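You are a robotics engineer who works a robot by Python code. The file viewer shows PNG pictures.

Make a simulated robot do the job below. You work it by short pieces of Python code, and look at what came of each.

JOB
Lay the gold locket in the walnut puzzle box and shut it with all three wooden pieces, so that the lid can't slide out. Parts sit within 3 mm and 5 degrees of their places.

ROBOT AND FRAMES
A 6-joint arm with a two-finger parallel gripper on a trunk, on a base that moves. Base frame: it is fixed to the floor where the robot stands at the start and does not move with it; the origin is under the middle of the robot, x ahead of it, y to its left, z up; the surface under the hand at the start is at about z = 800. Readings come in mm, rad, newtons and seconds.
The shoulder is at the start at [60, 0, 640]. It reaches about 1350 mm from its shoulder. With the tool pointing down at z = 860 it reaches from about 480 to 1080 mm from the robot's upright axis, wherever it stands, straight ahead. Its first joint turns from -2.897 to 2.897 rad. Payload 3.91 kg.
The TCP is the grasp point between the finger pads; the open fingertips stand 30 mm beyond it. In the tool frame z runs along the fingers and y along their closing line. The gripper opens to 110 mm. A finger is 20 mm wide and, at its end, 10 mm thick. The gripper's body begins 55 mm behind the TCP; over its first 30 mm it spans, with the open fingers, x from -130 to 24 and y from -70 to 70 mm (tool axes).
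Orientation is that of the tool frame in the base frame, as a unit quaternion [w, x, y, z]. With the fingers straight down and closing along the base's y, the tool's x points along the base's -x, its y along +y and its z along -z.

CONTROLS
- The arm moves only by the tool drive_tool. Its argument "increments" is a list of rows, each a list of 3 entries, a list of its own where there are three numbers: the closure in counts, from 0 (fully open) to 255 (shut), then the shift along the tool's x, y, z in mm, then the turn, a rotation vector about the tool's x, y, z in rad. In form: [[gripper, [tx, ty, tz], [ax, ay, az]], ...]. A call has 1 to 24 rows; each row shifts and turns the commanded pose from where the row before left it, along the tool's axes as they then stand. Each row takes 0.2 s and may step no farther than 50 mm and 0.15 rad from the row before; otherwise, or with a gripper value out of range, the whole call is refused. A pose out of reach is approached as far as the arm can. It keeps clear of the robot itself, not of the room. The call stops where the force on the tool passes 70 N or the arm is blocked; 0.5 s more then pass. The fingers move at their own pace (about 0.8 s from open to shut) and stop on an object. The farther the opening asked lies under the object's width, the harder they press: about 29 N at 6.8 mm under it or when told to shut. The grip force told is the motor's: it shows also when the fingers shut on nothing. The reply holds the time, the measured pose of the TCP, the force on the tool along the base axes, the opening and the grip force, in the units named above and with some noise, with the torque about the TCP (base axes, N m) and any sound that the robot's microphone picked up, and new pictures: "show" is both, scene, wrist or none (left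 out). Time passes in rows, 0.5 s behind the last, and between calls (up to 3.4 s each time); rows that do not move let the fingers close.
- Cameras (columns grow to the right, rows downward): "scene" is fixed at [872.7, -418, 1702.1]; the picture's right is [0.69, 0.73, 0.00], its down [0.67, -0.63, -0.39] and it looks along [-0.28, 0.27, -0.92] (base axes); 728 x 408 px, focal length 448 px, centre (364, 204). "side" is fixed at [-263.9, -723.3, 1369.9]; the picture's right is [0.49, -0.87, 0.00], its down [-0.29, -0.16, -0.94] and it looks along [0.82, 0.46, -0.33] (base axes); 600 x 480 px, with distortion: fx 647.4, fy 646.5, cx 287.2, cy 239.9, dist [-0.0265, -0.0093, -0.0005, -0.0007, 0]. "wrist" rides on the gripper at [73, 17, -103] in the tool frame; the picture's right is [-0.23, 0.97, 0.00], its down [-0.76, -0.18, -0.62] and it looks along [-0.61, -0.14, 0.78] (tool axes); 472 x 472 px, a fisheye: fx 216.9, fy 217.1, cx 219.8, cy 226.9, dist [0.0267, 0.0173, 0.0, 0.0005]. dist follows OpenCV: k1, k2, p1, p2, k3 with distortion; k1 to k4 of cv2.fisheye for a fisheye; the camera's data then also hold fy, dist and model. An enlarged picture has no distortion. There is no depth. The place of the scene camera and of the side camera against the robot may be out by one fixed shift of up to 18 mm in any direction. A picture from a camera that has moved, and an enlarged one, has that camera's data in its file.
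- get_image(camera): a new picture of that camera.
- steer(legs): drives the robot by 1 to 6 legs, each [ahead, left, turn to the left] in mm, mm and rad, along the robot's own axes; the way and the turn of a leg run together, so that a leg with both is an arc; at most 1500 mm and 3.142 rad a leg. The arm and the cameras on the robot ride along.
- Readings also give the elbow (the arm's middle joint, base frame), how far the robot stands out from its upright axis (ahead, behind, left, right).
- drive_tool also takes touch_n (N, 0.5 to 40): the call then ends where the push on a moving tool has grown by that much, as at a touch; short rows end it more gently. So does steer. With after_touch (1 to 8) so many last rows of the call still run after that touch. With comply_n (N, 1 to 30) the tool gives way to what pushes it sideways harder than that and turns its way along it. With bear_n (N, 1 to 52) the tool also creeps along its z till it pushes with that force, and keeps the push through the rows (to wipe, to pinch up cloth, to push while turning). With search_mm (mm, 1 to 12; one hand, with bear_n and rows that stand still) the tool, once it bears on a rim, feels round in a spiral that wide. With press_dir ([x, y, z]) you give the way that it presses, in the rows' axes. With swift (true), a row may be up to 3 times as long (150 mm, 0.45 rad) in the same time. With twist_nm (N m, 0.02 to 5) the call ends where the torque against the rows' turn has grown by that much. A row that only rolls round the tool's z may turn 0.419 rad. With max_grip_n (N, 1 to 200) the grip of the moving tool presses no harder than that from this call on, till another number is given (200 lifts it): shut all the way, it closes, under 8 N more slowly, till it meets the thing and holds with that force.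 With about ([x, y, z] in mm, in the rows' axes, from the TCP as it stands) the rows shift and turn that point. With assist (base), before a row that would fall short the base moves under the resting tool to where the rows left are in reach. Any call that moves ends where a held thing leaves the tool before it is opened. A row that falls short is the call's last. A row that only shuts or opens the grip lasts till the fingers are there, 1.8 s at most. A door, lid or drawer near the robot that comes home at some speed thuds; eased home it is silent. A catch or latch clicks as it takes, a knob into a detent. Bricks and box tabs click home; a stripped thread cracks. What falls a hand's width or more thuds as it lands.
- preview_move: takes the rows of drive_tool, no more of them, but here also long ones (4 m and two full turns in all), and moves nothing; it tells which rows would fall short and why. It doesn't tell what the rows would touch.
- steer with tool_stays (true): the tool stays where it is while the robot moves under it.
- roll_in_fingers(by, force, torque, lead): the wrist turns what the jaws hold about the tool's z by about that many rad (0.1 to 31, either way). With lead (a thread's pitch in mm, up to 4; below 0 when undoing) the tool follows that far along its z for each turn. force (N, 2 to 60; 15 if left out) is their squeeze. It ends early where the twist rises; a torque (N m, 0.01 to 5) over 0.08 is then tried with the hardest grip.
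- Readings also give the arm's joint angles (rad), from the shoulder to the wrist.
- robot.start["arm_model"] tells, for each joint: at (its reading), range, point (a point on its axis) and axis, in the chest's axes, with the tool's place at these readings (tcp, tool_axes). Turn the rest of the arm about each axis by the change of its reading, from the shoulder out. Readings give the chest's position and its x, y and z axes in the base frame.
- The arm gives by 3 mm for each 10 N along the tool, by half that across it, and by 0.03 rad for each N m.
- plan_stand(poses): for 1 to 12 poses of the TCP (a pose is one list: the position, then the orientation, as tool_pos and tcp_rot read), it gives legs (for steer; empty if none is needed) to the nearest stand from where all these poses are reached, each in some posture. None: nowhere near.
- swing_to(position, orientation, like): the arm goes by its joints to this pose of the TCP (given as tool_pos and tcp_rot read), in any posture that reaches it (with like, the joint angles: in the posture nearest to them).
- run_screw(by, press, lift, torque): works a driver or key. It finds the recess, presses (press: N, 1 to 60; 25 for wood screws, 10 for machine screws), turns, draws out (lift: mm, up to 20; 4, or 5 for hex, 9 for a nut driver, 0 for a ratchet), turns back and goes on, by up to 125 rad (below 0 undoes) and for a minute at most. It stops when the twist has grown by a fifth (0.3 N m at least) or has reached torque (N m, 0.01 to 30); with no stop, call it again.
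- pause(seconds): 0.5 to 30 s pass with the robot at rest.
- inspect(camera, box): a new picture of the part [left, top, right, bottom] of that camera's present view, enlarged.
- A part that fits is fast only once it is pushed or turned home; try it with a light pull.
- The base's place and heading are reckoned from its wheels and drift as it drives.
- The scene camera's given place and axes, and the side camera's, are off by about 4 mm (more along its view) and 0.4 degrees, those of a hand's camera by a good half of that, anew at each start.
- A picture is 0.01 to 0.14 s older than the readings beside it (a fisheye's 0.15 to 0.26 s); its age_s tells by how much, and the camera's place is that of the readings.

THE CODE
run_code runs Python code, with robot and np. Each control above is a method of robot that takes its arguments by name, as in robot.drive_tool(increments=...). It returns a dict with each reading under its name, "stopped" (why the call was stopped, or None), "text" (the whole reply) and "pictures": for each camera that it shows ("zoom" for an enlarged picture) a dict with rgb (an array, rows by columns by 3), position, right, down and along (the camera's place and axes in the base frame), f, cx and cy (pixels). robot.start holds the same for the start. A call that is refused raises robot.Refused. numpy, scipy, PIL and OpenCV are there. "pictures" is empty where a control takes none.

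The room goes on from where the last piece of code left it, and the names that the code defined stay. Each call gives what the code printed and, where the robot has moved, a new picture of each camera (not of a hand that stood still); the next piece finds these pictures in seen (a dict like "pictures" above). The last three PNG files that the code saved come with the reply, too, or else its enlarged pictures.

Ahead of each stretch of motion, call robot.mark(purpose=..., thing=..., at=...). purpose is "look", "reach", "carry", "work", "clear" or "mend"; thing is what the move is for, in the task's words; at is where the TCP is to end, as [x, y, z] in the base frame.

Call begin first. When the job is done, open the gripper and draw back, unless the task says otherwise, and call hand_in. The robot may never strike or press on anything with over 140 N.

Request:
begin()

```text
The code runs in /workdir/runs/start0.
t: 0.0
tool_pos: [586.5, 96.4, 1110.6]
tcp_rot: [0.0, -0.001, 1.0, 0.0]
contact_force: [-0.1, -1.0, 0.2]
torque: [0.05, 0.0, 0.01]
finger_gap: 110.2
gripper_force: 0.0
joint angles: [-0.18, -0.098, 0.0, 1.6, 0.0, 1.637, 0.18]
elbow: [47.8, -3.4, 1234.1]
robot x, y, heading: [2.1, 0.8, 0.002]
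stands out: [718.0, 305.0, 305.0, 305.0]
chest position: [60.4, -0.1, 639.7]
chest axes: [[1.0, 0.0, -0.0025], [0.0, 1.0, -0.0003], [0.0025, 0.0003, 1.0]]
at 0 s; pictures: scene, wrist, side
```

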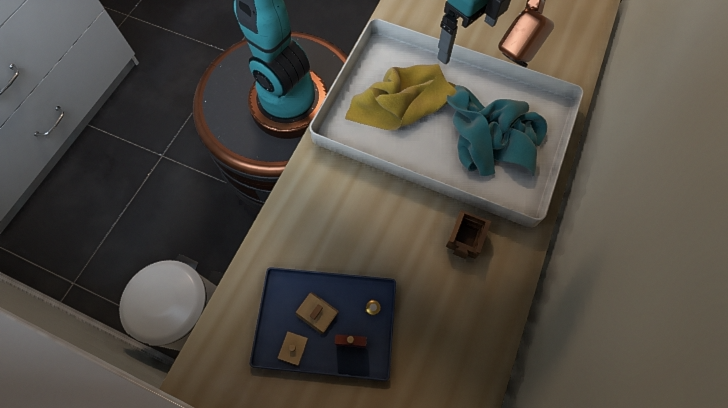

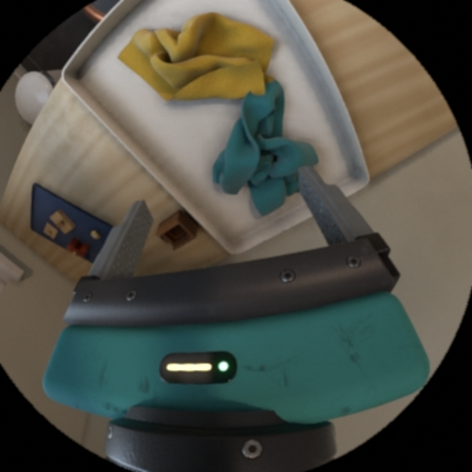

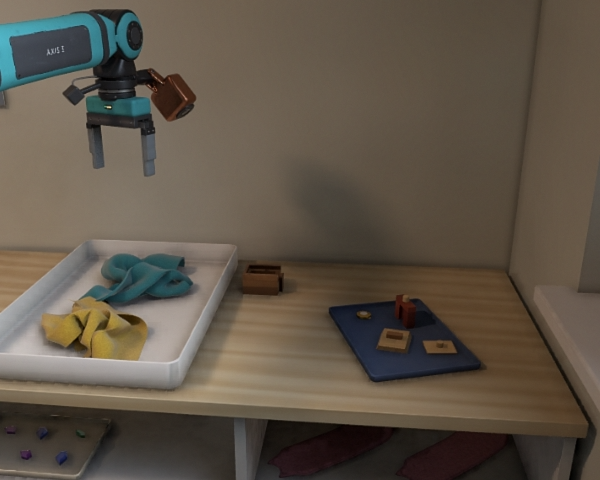

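```python
from PIL import Image
import cv2
def sv(r,name,key='zoom',s=1):
    im=Image.fromarray(r['pictures'][key]['rgb'])
    if s!=1: im=im.resize((int(im.width*s),int(im.height*s)),Image.LANCZOS)
    im.save(name); return r['pictures'][key]
z1=sv(robot.inspect(camera='scene',box=[430,200,510,270]),'a.png')
z2=sv(robot.inspect(camera='scene',box=[265,280,395,380]),'b.png')
z3=sv(robot.inspect(camera='side',box=[225,250,305,310]),'c.png')
print({k:(v if k!='rgb' else v.shape) for k,v in z1.items()})
print({k:v for k,v in robot.start.items() if k!='pictures'})
```

```text
{'position': array([ 872.7, -418. , 1702.1]), 'right': array([0.6851, 0.7284, 0.    ]), 'down': array([ 0.6707, -0.6308, -0.3903]), 'along': array([-0.2843,  0.2674, -0.9207]), 'f': 2610.7, 'cx': -253.8, 'cy': 23.3, 'age_s': 0.022, 'rgb': (408, 728, 3)}
{'stopped': None, 'text': 't: 0.0\ntool_pos: [586.5, 96.4, 1110.6]\ntcp_rot: [0.0, -0.001, 1.0, 0.0]\ncontact_force: [-0.1, -1.0, 0.2]\ntorque: [0.05, 0.0, 0.01]\nfinger_gap: 110.2\ngripper_force: 0.0\njoint angles: [-0.18, -0.098, 0.0, 1.6, 0.0, 1.637, 0.18]\nelbow: [47.8, -3.4, 1234.1]\nrobot x, y, heading: [2.1, 0.8, 0.002]\nstands out: [718.0, 305.0, 305.0, 305.0]\nchest position: [60.4, -0.1, 639.7]\nchest axes: [[1.0, 0.0, -0.0025], [0.0, 1.0, -0.0003], [0.0025, 0.0003, 1.0]]', 't': 0.0, 'tool_pos': [586.5, 96.4, 1110.6], 'tcp_rot': [0.0, -0.001, 1.0, 0.0], 'contact_force': [-0.1, -1.0, 0.2], 'torque': [0.05, 0.0, 0.01], 'finger_gap': 110.2, 'gripper_force': 0.0, 'joint angles': [-0.18, -0.098, 0.0, 1.6, 0.0, 1.637, 0.18], 'elbow': [47.8, -3.4, 1234.1], 'robot x, y, heading': [2.1, 0.8, 0.002], 'stands out': [718.0, 305.0, 305.0, 305.0], 'chest position': [60.4, -0.1, 639.7], 'chest axes': [[1.0, 0.0, -0.0025], [0.0, 1.0, -0.0003], [0.0025, 0.0003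, 1.0]], 'arm_model': {'at': [-0.17942, -0.09704, 0.0, 1.60012, -0.0007, 1.6366, 0.17907], 'range': [[-2.86234, 2.86234], [-1.46608, 2.05949], [0.0, 0.0], [0.03491, 2.56563], [-2.86234, 2.86234], [-2.00713, 2.00713], [-3.00197, 3.00197]], 'point': [[-1.2, -0.1, -149.3], [-1.6, -0.2, 0.7], [-19.0, -3.3, 177.6], [-14.3, -2.4, 595.1], [154.4, 28.2, 653.5], [519.6, 94.4, 679.6], [519.9, 94.4, 609.6]], 'axis': [[0.0025, 0.0003, -1.0], [-0.1784, 0.984, -0.0002], [0.0, 0.0, 0.0], [-0.1784, 0.984, -0.0002], [0.9815, 0.178, 0.0701], [-0.1784, 0.984, -0.0009], [0.0044, -0.0001, -1.0]], 'slides': [False, False, False, False, False, False, False], 'tcp': [520.5, 94.4, 474.6], 'tool_axes': [[-1.0, -0.0002, -0.0044], [-0.0002, 1.0, -0.0001], [0.0044, -0.0001, -1.0]]}}
at 0 s; pictures: a.png, b.png, c.png
```

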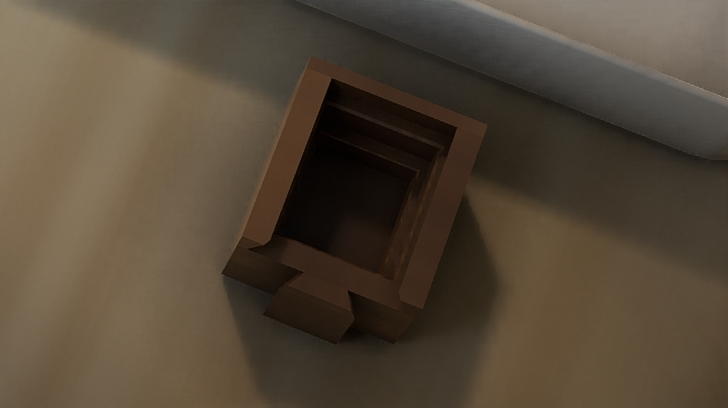

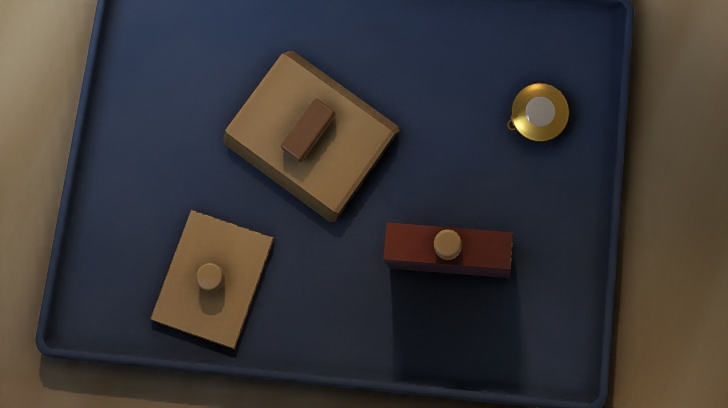

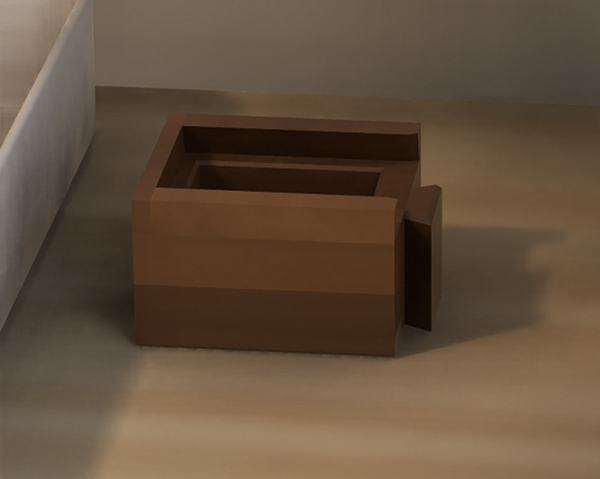

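```python
def zoom(cam,box,name,gamma=0.6,s=1.5,n=3):
    ims=[]
    for i in range(n):
        r=robot.inspect(camera=cam,box=box); p=r['pictures']['zoom']; ims.append(p['rgb'].astype(float))
    p=dict(p); a=np.mean(ims,0); p['rgbf']=a
    im=Image.fromarray((255*(a/255)**gamma).clip(0,255).astype(np.uint8))
    im=im.resize((int(im.width*s),int(im.height*s)),Image.LANCZOS); im.save(name)
    p['s']=s
    return p
Z={}
Z['side_red']=zoom('side',[375,285,435,335],'a.png',s=2)
Z['side_lid']=zoom('side',[365,315,465,365],'b.png',s=2)
Z['side_box']=zoom('side',[235,255,295,305],'c.png',s=2)
for k in Z: print(k,Z[k]['f'],Z[k]['cx'],Z[k]['cy'])
```

```text
side_red 6161.2 -823.4 -430.4
side_lid 3861.0 -464.5 -360.5
side_box 6182.0 512.1 -144.3
at 0 s; pictures: a.png, b.png, c.png
```

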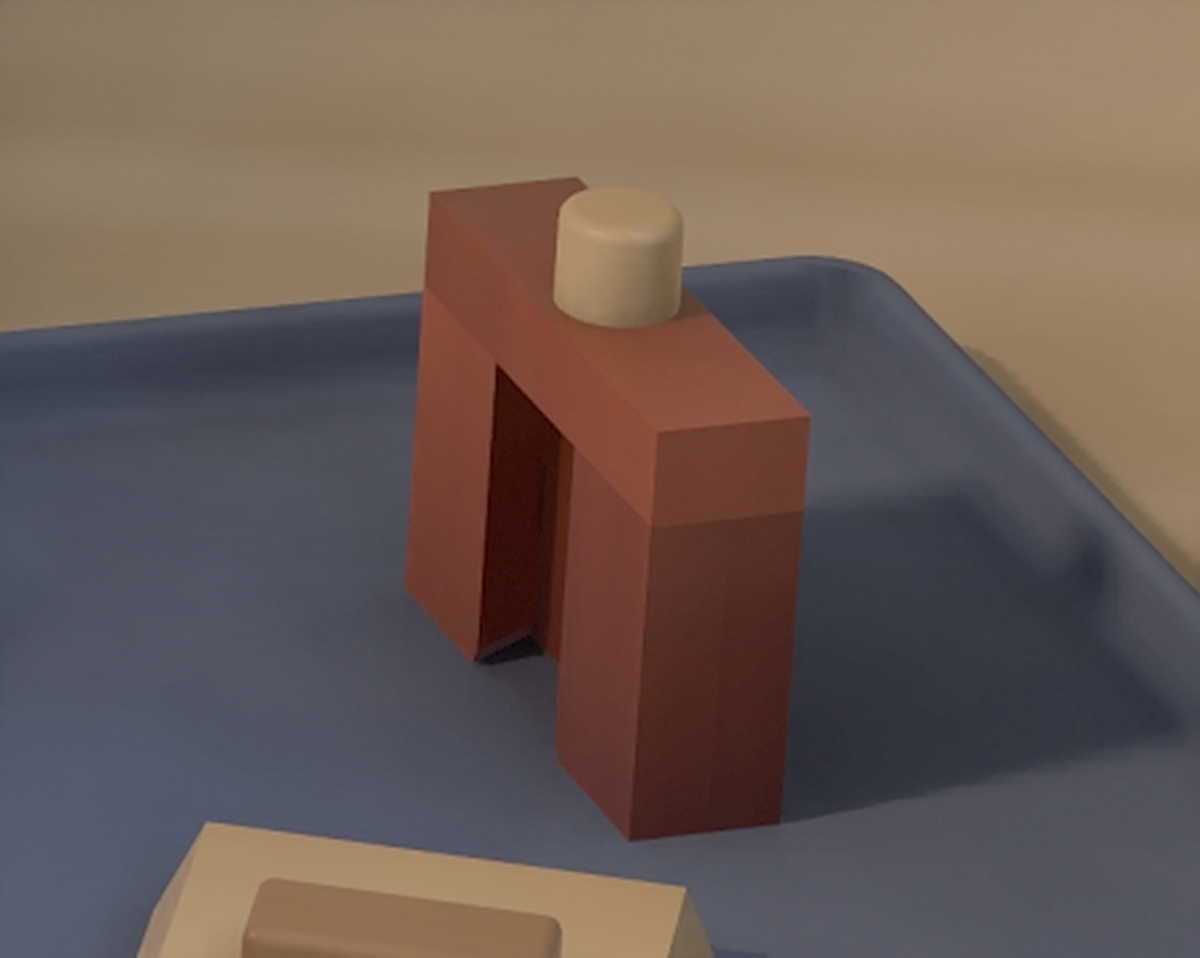

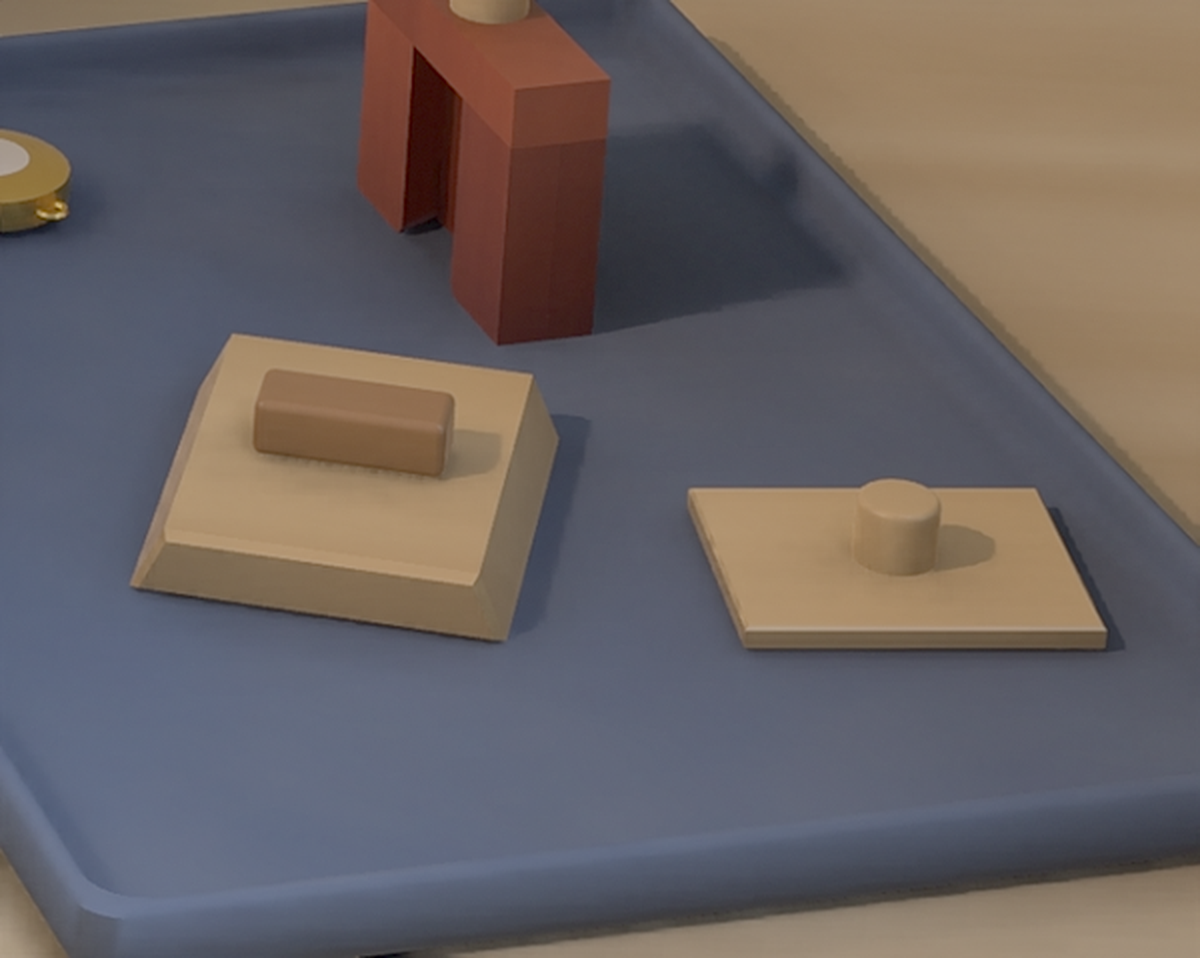

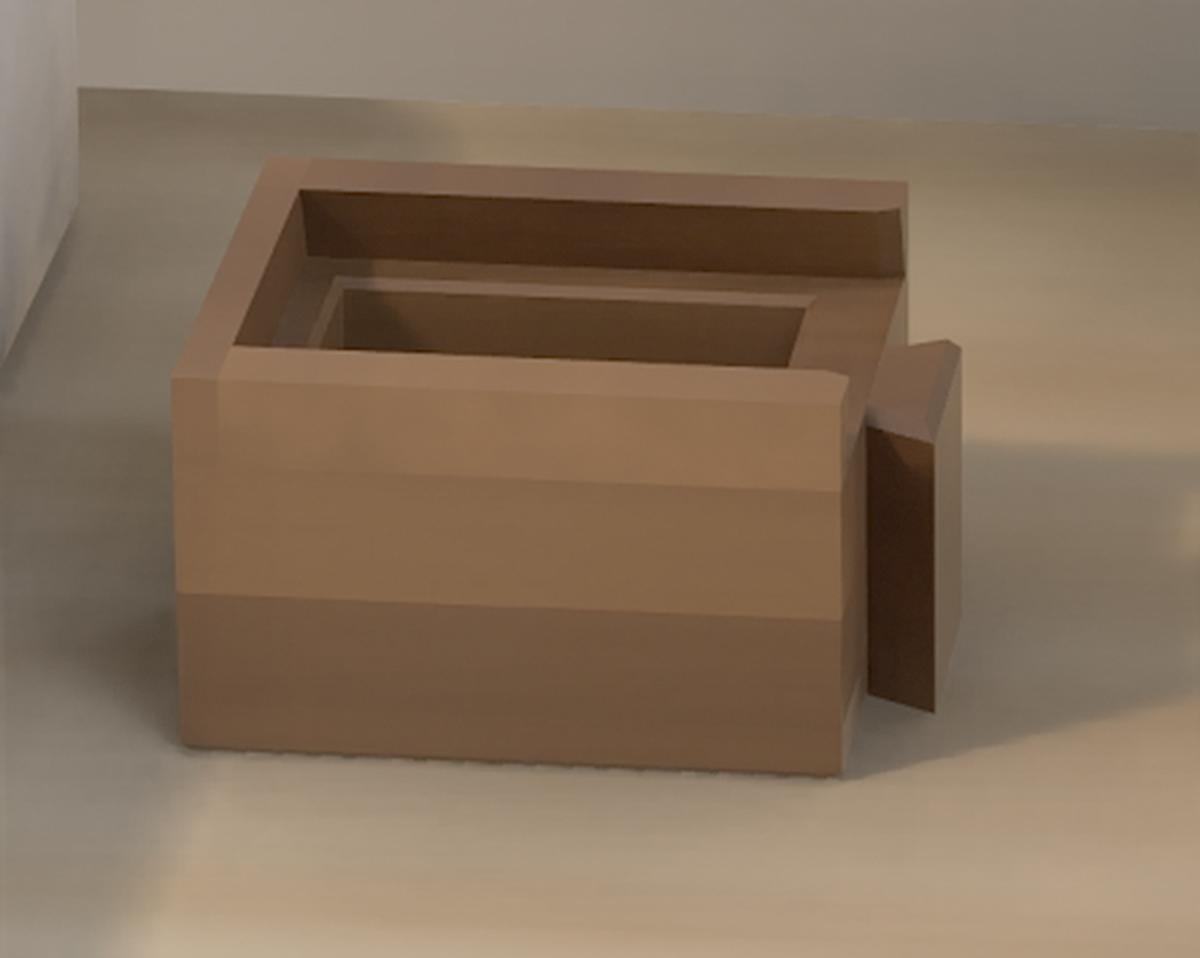

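```python
Z['sc_box']=zoom('scene',[438,205,500,267],'a.png',s=2.4,gamma=0.45,n=6)
Z['sc_lid']=zoom('scene',[285,283,347,345],'b.png',s=2.4)
Z['sc_red']=zoom('scene',[320,295,390,357],'c.png',s=2.4)
for k in Z: print(k,Z[k]['f'],Z[k]['cx'],Z[k]['cy'])
```

```text
side_red 6161.2 -823.4 -430.4
side_lid 3861.0 -464.5 -360.5
side_box 6182.0 512.1 -144.3
sc_box 2947.5 -327.0 -6.6
sc_lid 2947.5 679.9 -519.9
sc_red 2947.5 423.2 -598.8
at 0 s; pictures: a.png, b.png, c.png
```

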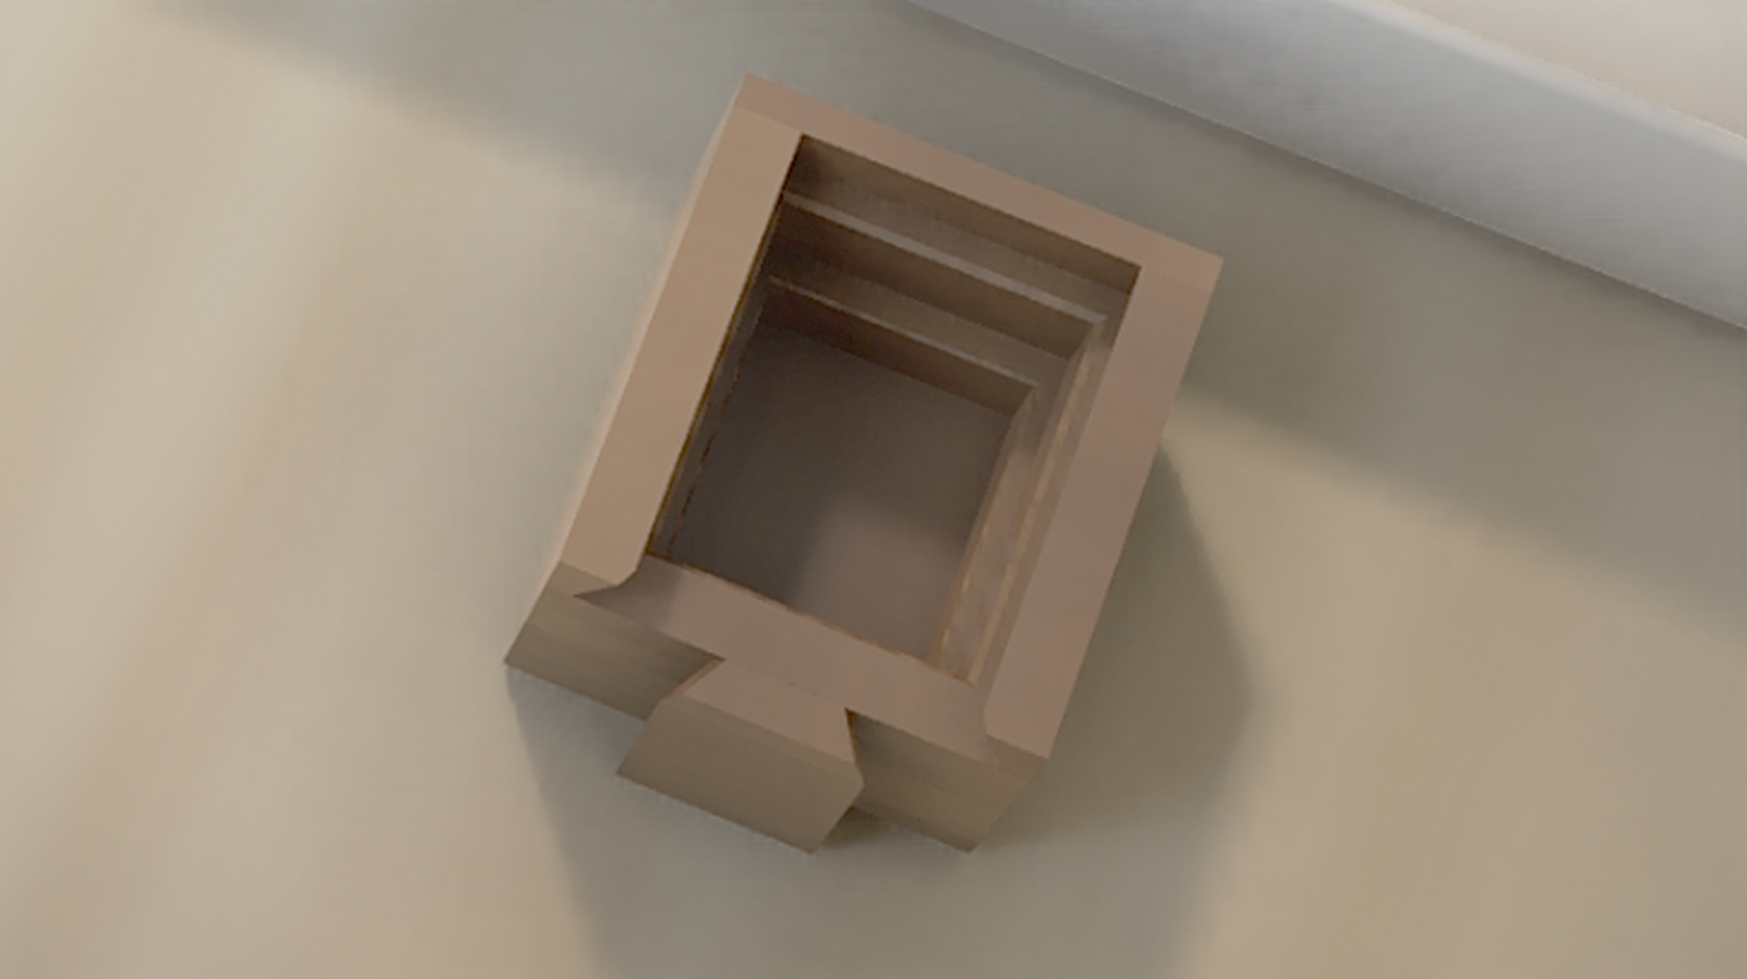

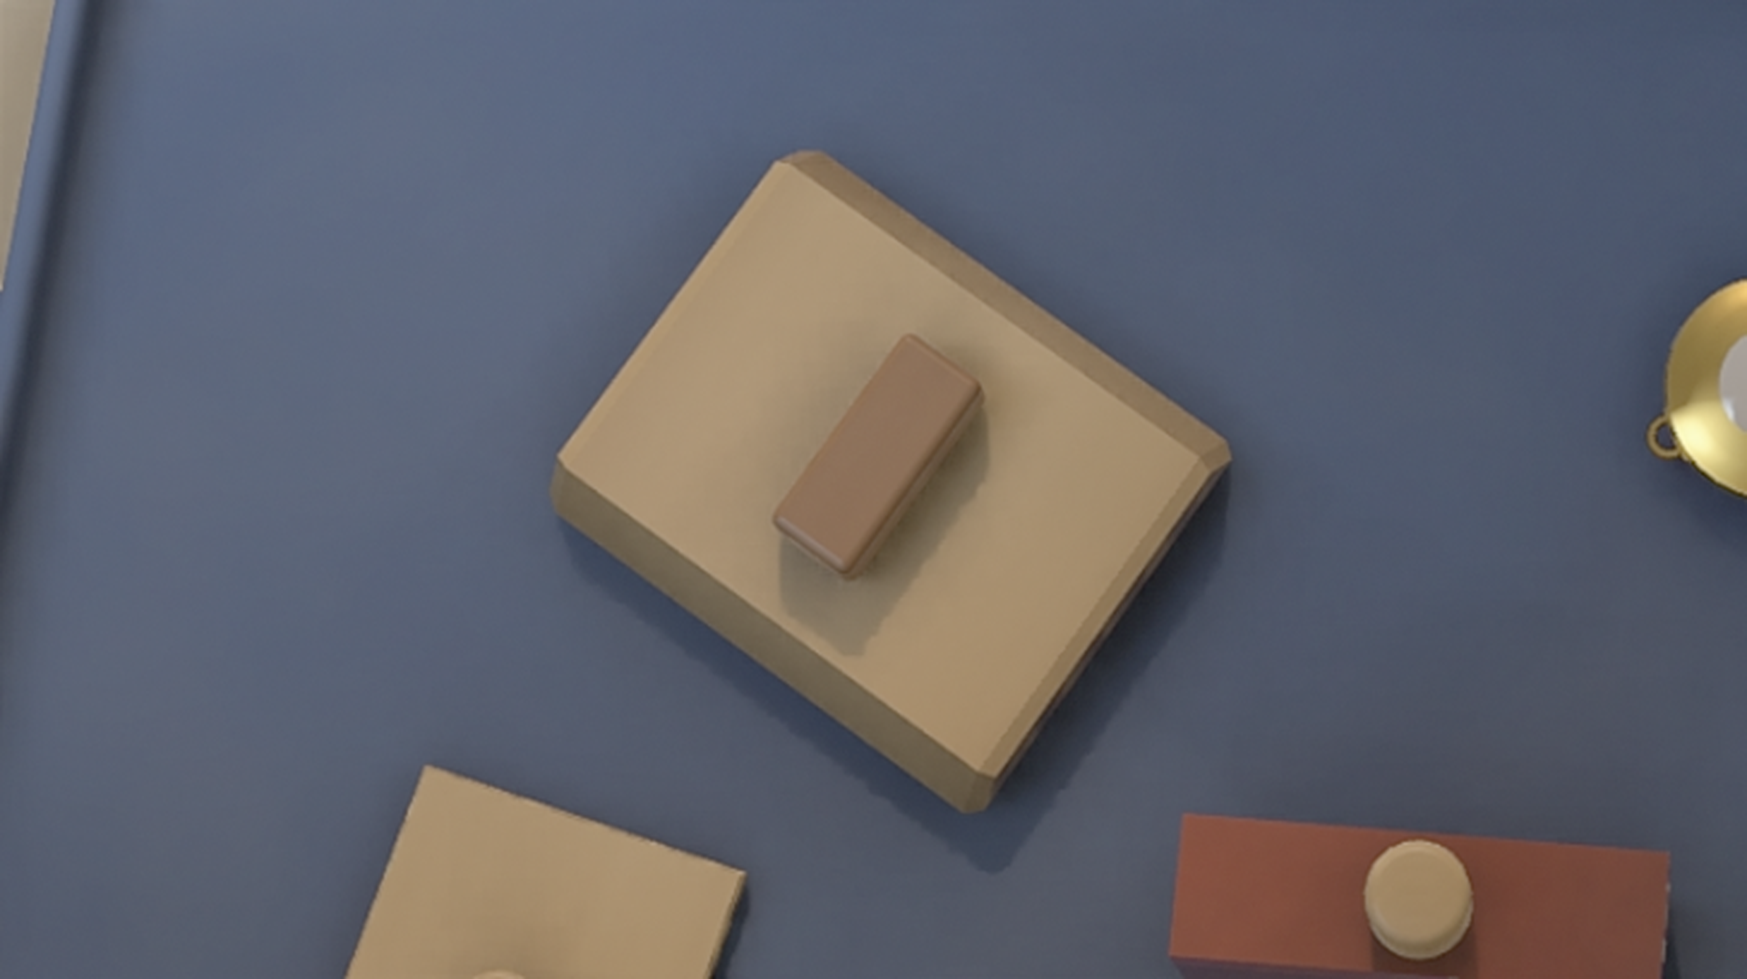

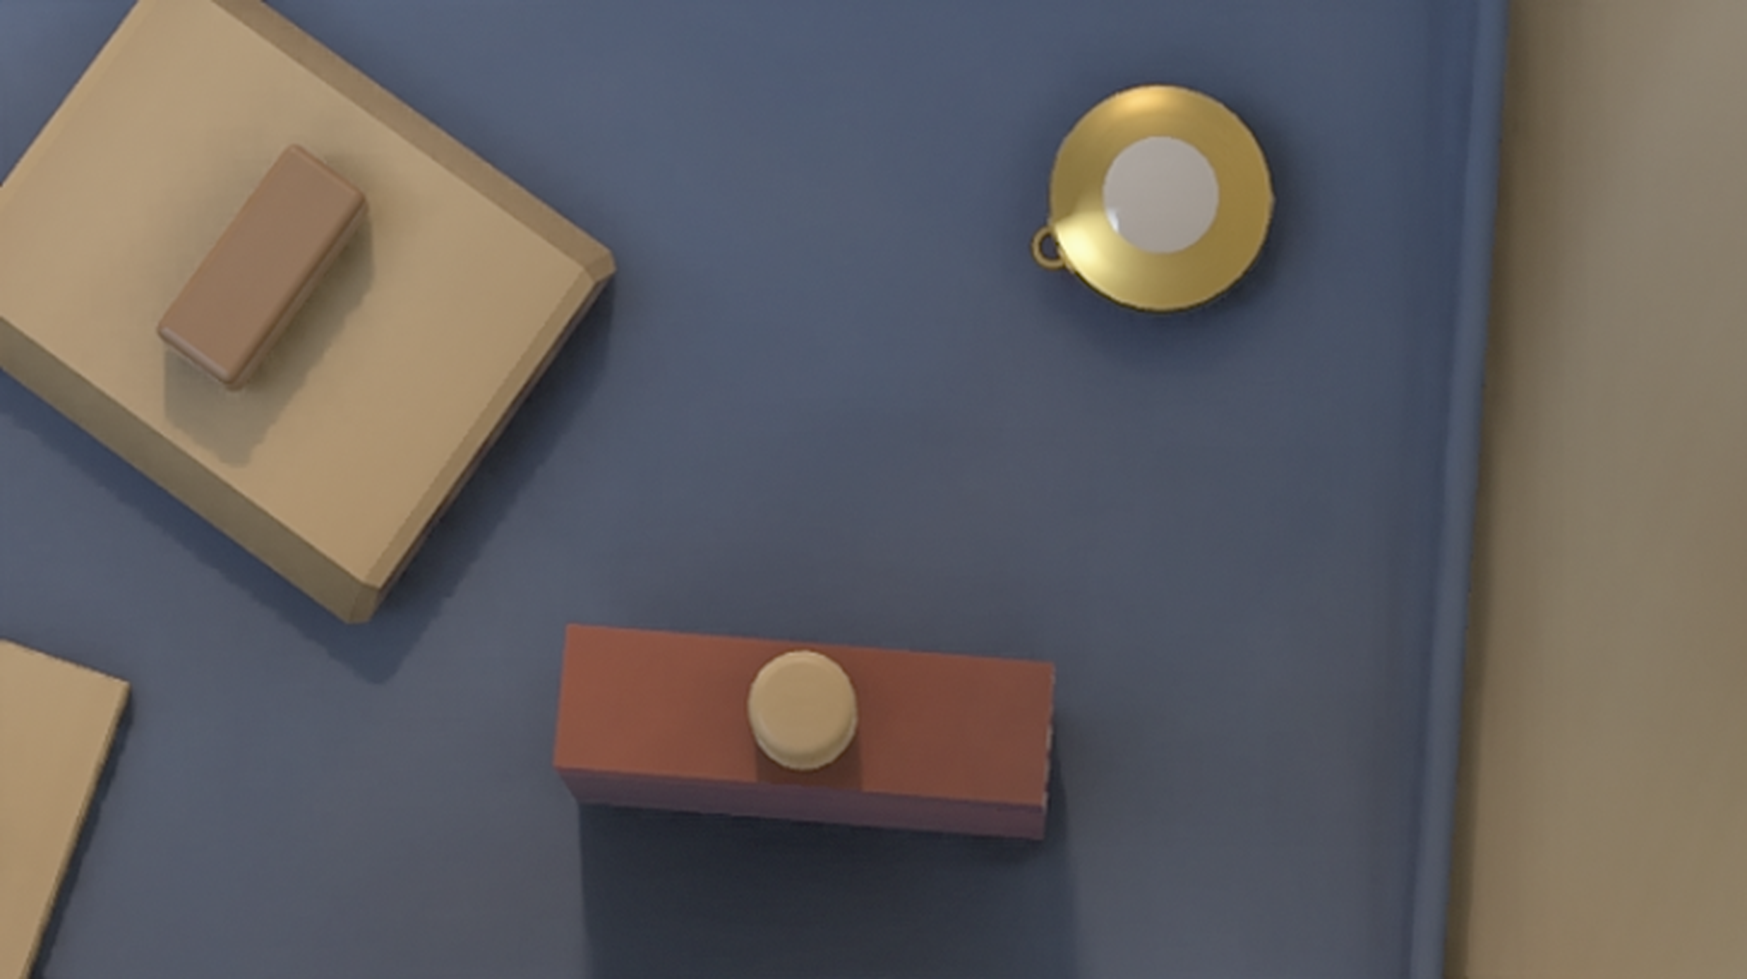

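```python
Z['sc_in']=zoom('scene',[262,318,324,380],'a.png',s=2.4)
Z['side_lock']=zoom('side',[335,295,415,355],'b.png',s=2)
Z['side_grip']=zoom('side',[55,60,205,185],'c.png',s=2)
for k in Z: print(k,Z[k]['f'],Z[k]['cx'],Z[k]['cy'])
for c in robot.start['pictures']:
    print(c,{k:v for k,v in robot.start['pictures'][c].items() if k!='rgb'})
```

```text
side_red 6161.2 -823.4 -430.4
side_lid 3861.0 -464.5 -360.5
side_box 6182.0 512.1 -144.3
sc_box 2947.5 -327.0 -6.6
sc_lid 2947.5 679.9 -519.9
sc_red 2947.5 423.2 -598.8
sc_in 2947.5 831.2 -750.2
side_lock 4835.4 -357.5 -398.4
side_grip 2458.6 898.9 687.3
scene {'position': array([ 872.7, -418. , 1702.1]), 'right': array([0.6851, 0.7284, 0.    ]), 'down': array([ 0.6707, -0.6308, -0.3903]), 'along': array([-0.2843,  0.2674, -0.9207]), 'f': 447.9, 'cx': 364.0, 'cy': 204.0, 'age_s': 0.022}
wrist {'position': array([ 514.3,  112.3, 1212.4]), 'right': array([ 0.2266,  0.974 , -0.0016]), 'down': array([ 0.7631, -0.1765,  0.6216]), 'along': array([ 0.6051, -0.1421, -0.7833]), 'f': 216.9, 'cx': 219.8, 'cy': 226.9, 'fy': 217.1, 'dist': array([0.0267, 0.0173, 0.    , 0.0005]), 'model': 'fisheye', 'age_s': 0.189}
side {'position': array([-263.9, -723.3, 1369.9]), 'right': array([ 0.4882, -0.8727,  0.    ]), 'down': array([-0.2921, -0.1634, -0.9423]), 'along': array([ 0.8224,  0.46  , -0.3347]), 'f': 647.4, 'cx': 287.2, 'cy': 239.9, 'fy': 646.5, 'dist': array([-0.0265, -0.0093, -0.0005, -0.0007,  0.    ]), 'model': 'radial', 'age_s': 0.053}
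at 0 s; pictures: a.png, b.png, c.png
```

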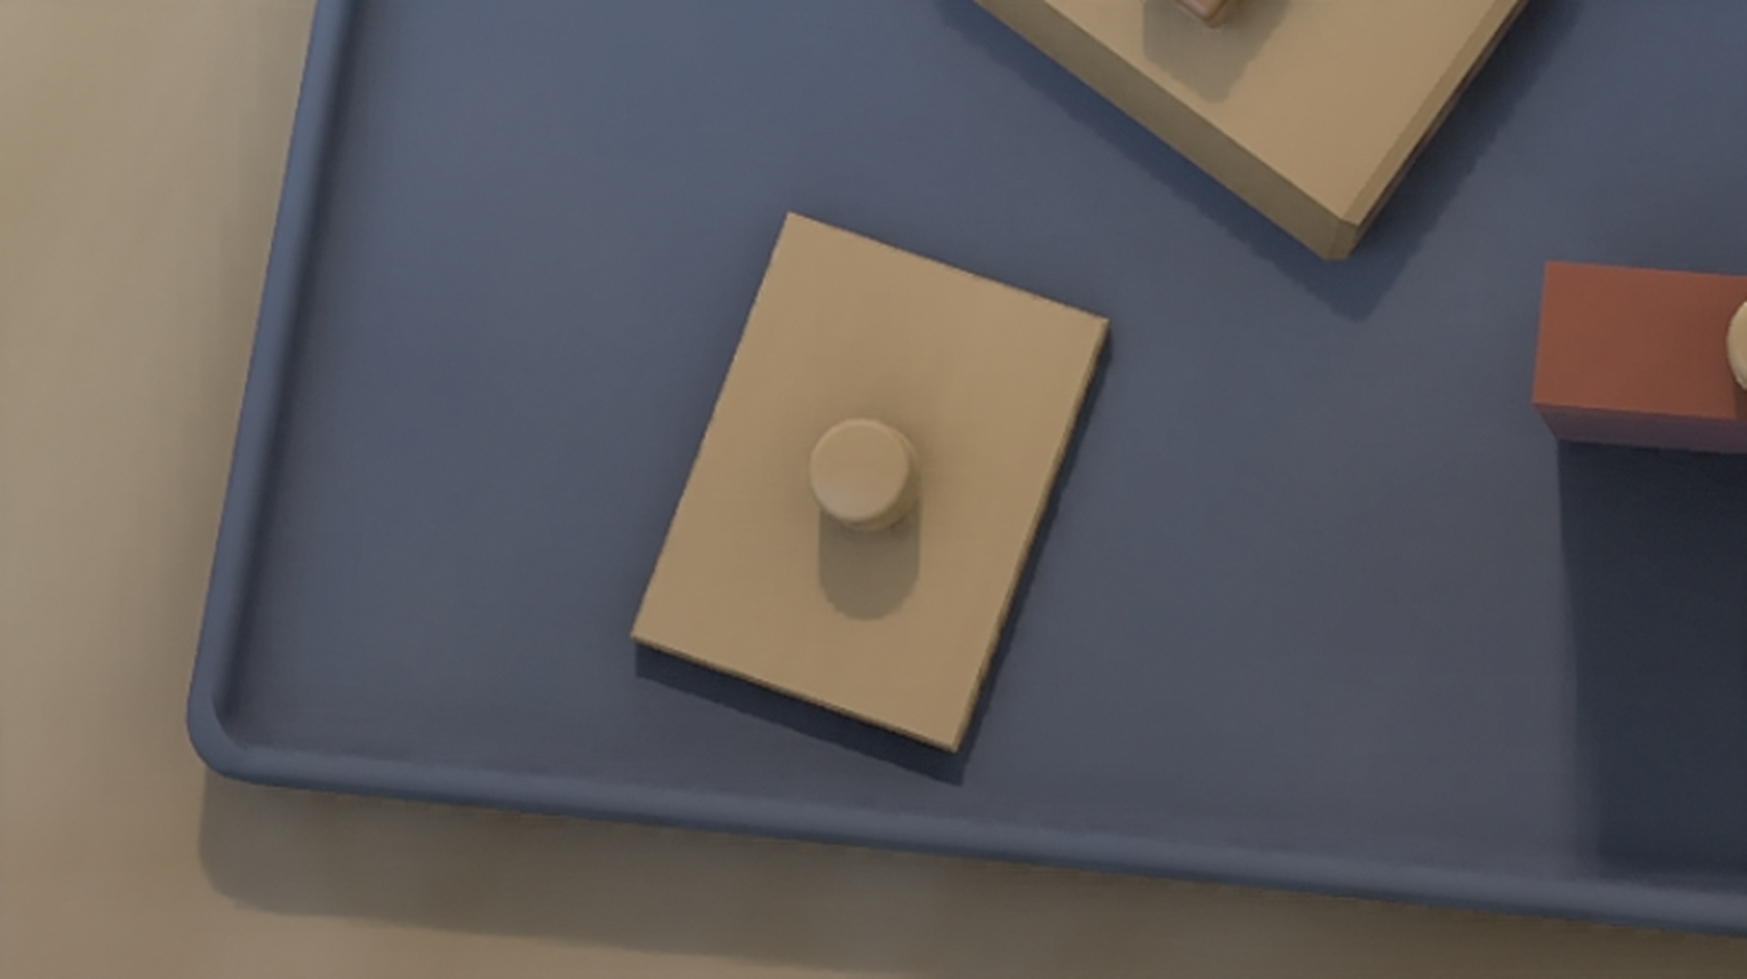

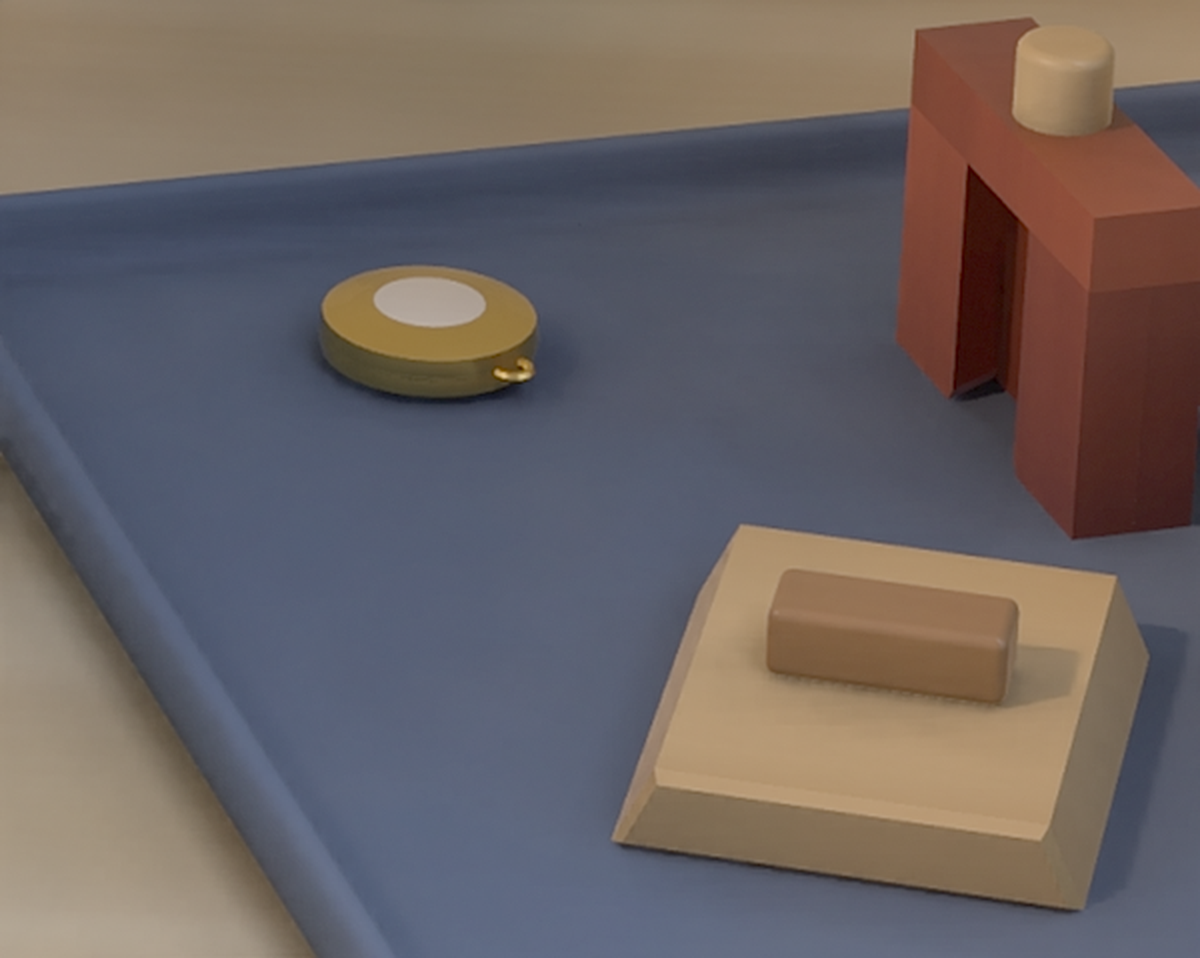

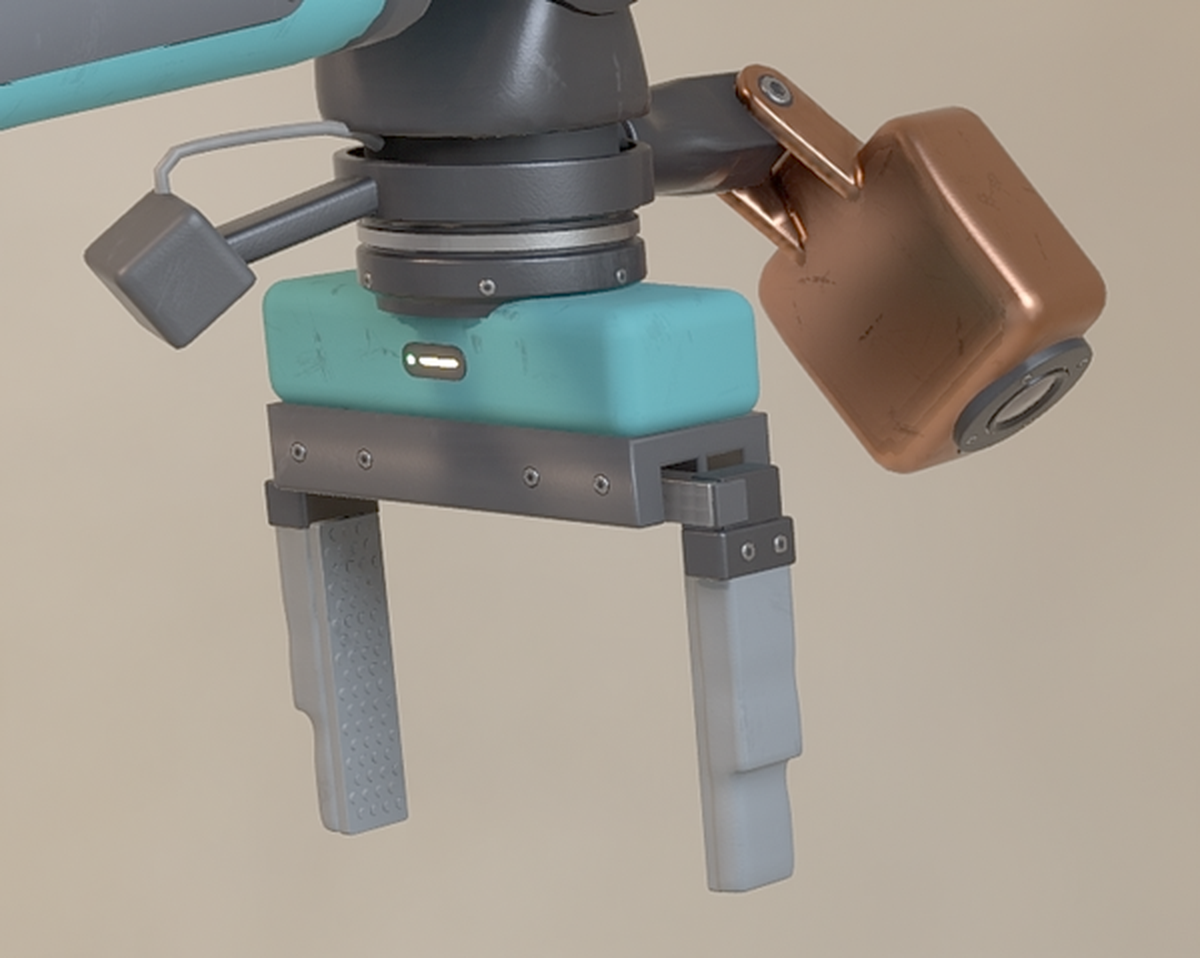

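```python
from scipy.spatial.transform import Rotation as Rot
from scipy.optimize import least_squares
np.set_printoptions(precision=2,suppress=True,linewidth=150)
def ray(p,uv):
    s=p.get('s',1); u,v=uv[0]/s,uv[1]/s
    d=p['along']+p['right']*(u-p['cx'])/p['f']+p['down']*(v-p['cy'])/p['f']
    return np.array(p['position']),d/np.linalg.norm(d)
def tri(rs):
    A=np.zeros((3,3));b=np.zeros(3)
    for o,d in rs:
        M=np.eye(3)-np.outer(d,d);A+=M;b+=M@o
    X=np.linalg.solve(A,b)
    return X,[np.linalg.norm(np.cross(X-o,d)) for o,d in rs]
OBS={
'b_BL':[('sc_box',(747,72)),('side_box',(172,377))],
'b_BR':[('sc_box',(1223,260)),('side_box',(267,157))],
'b_FR':[('sc_box',(1047,759)),('side_box',(907,182))],
'b_FL':[('sc_box',(560,561)),('side_box',(841,404))],
'b_FL0':[('sc_box',(504,661)),('side_box',(842,777))],
'b_iBL':[('sc_box',(802,134)),('side_box',(233,346))],
'b_iBR':[('sc_box',(1141,267)),('side_box',(299,190))],
'b_dL0':[('sc_box',(616,772)),('side_box',(935,713))],
'k_TL':[('sc_red',(568,625)),('side_red',(657,433))],
'k_TR':[('sc_red',(1053,663)),('side_red',(430,192))],
'k_BR':[('sc_red',(1045,806)),('side_red',(579,177))],
'k_BL':[('sc_red',(555,766)),('side_red',(809,416))],
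'k_BL0':[('sc_red',(578,802)),('side_red',(779,823))],
'k_knob':[('sc_red',(802,703)),('side_red',(621,210))],
'i_TL':[('sc_in',(789,212)),('side_lid',(745,630))],
'i_TR':[('sc_in',(1108,319)),('side_lid',(689,489))],
'i_BR':[('sc_in',(955,750)),('side_lid',(1036,489))],
'i_BL':[('sc_in',(631,636)),('side_lid',(1106,630))],
'i_knob':[('sc_in',(859,469)),('side_lid',(897,497))],
'l_T':[('sc_lid',(789,164)),('side_lock',(656,769))],
'l_R':[('sc_lid',(1201,458)),('side_lock',(741,526))],
'l_B':[('sc_lid',(977,768)),('side_lock',(1115,577))],
'l_L':[('sc_lid',(569,465)),('side_lock',(1047,823))],
'lock':[('sc_red',(1160,194)),('side_lock',(430,302))],
}
P={}
for k,o in OBS.items():
    P[k],e=tri([ray(Z[n],uv) for n,uv in o]); print(k,P[k],np.round(e,1))
def d(a,b): v=P[b]-P[a]; return round(np.linalg.norm(v),1), round(np.degrees(np.arctan2(v[1],v[0])),1)
for a,b in [('b_BL','b_BR'),('b_FL','b_FR'),('b_BL','b_FL'),('b_BR','b_FR'),('b_FL','b_FL0'),('b_iBL','b_iBR'),('k_TL','k_TR'),('k_TL','k_BL'),('k_BL','k_BL0'),('i_TL','i_TR'),('i_TL','i_BL'),('l_T','l_R'),('l_T','l_L')]: print(a,b,d(a,b))
```

```text
b_BL [758.33 -42.92 861.22] [3.9 3.9]
b_BR [816.84 -17.96 861.35] [3.6 3.6]
b_FR [844.83 -84.2  861.35] [3.8 3.8]
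b_FL [ 786.47 -109.16  861.19] [4. 4.]
b_FL0 [ 786.31 -108.76  817.76] [4.4 4.4]
b_iBL [768.82 -44.05 861.18] [3.8 3.8]
b_iBR [810.34 -26.26 861.26] [3.7 3.7]
b_dL0 [ 806.36 -109.01  817.41] [4.2 4.2]
k_TL [ 766.84 -392.05  863.42] [4.6 4.6]
k_TR [ 808.01 -354.37  863.85] [4.4 4.4]
k_BR [ 818.75 -365.87  863.72] [4.5 4.5]
k_BL [ 777.35 -403.47  863.42] [4.6 4.6]
k_BL0 [ 777.35 -403.35  820.22] [4.7 4.7]
k_knob [ 792.53 -378.84  873.44] [4.5 4.5]
i_TL [ 694.84 -453.52  823.24] [4.8 4.8]
i_TR [ 730.69 -433.62  823.53] [4.9 4.9]
i_BR [ 755.3  -478.19  823.42] [4.8 4.8]
i_BL [ 719.44 -498.09  823.18] [5. 5.]
i_knob [ 725.07 -465.72  833.22] [4.7 4.7]
l_T [ 671.5  -374.88  829.84] [4.9 4.9]
l_R [ 732.91 -361.61  829.83] [4.8 4.8]
l_B [ 741.67 -405.51  829.96] [4.8 4.8]
l_L [ 680.94 -418.3   829.86] [5. 5.]
lock [ 774.13 -304.13  828.55] [4.5 4.5]
b_BL b_BR (np.float64(63.6), np.float64(23.1))
b_FL b_FR (np.float64(63.5), np.float64(23.2))
b_BL b_FL (np.float64(72.0), np.float64(-67.0))
b_BR b_FR (np.float64(71.9), np.float64(-67.1))
b_FL b_FL0 (np.float64(43.4), np.float64(111.7))
b_iBL b_iBR (np.float64(45.2), np.float64(23.2))
k_TL k_TR (np.float64(55.8), np.float64(42.5))
k_TL k_BL (np.float64(15.5), np.float64(-47.4))
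k_BL k_BL0 (np.float64(43.2), np.float64(87.9))
i_TL i_TR (np.float64(41.0), np.float64(29.0))
i_TL i_BL (np.float64(50.9), np.float64(-61.1))
l_T l_R (np.float64(62.8), np.float64(12.2))
l_T l_L (np.float64(44.4), np.float64(-77.7))
at 0 s; pictures: none, as the robot has not moved
```

```python
def zoom(cam,box,name,gamma=0.6,s=1.5,n=3):
    ims=[];tp=[];tq=[];cp=[];gp=[];ax=[]
    for i in range(n):
        r=robot.inspect(camera=cam,box=[int(round(b)) for b in box]); p=r['pictures']['zoom']; ims.append(p['rgb'].astype(float))
        cp.append(p['position']); ax.append([p['right'],p['down'],p['along']])
        if 'tool_pos' in r: tp.append(r['tool_pos']);tq.append(r['tcp_rot']);gp.append(r['finger_gap'])
    p=dict(p); a=np.mean(ims,0); p['rgbf']=a; p['cam']=cam; p['tp']=tp;p['tq']=tq;p['gp']=gp;p['cps']=cp;p['axs']=ax
    im=Image.fromarray((255*(a/255)**gamma).clip(0,255).astype(np.uint8))
    im=im.resize((int(im.width*s),int(im.height*s)),Image.LANCZOS)
    if name: im.save(name)
    p['s']=s; p['im']=im
    return p
for k in Z: Z[k]['cam']='scene' if k.startswith('sc') else 'side'
Z['w0_box']=zoom('wrist',[125,185,205,265],'a.png',s=2)
Z['w0_tray']=zoom('wrist',[30,190,110,270],'b.png',s=2)
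Z['sc_grip']=zoom('scene',[415,0,505,75],'c.png',s=2)
for k in ['w0_box','w0_tray']: print({kk:v for kk,v in Z[k].items() if kk not in('rgb','rgbf','im')})
r=robot.get_image(camera='wrist'); print(r['text'], r.keys())
```

```text
{'position': array([ 514.3,  112.3, 1212.4]), 'right': array([ 0.23,  0.97, -0.  ]), 'down': array([ 0.76, -0.18,  0.62]), 'along': array([ 0.61, -0.14, -0.78]), 'f': 1175.5, 'cx': 552.3, 'cy': 247.2, 'age_s': 0.189, 'cam': 'wrist', 'tp': [], 'tq': [], 'gp': [], 'cps': [array([ 514.3,  112.3, 1212.4]), array([ 514.3,  112.3, 1212.4]), array([ 514.3,  112.3, 1212.4])], 'axs': [[array([ 0.23,  0.97, -0.  ]), array([ 0.76, -0.18,  0.62]), array([ 0.61, -0.14, -0.78])], [array([ 0.23,  0.97, -0.  ]), array([ 0.76, -0.18,  0.62]), array([ 0.61, -0.14, -0.78])], [array([ 0.23,  0.97, -0.  ]), array([ 0.76, -0.18,  0.62]), array([ 0.61, -0.14, -0.78])]], 's': 2}
{'position': array([ 514.3,  112.3, 1212.4]), 'right': array([ 0.23,  0.97, -0.  ]), 'down': array([ 0.76, -0.18,  0.62]), 'along': array([ 0.61, -0.14, -0.78]), 'f': 775.6, 'cx': 897.8, 'cy': 220.8, 'age_s': 0.189, 'cam': 'wrist', 'tp': [], 'tq': [], 'gp': [], 'cps': [array([ 514.3,  112.3, 1212.4]), array([ 514.3,  112.3, 1212.4]), array([ 514.3,  112.3, 1212.4])], 'axs': [[array([ 0.23,  0.97, -0.  ]), array([ 0.76, -0.18,  0.62]), array([ 0.61, -0.14, -0.78])], [array([ 0.23,  0.97, -0.  ]), array([ 0.76, -0.18,  0.62]), array([ 0.61, -0.14, -0.78])], [array([ 0.23,  0.97, -0.  ]), array([ 0.76, -0.18,  0.62]), array([ 0.61, -0.14, -0.78])]], 's': 2}
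taken dict_keys(['stopped', 'text', 'taken', 'pictures'])
at 0 s; pictures: a.png, b.png, c.png
```

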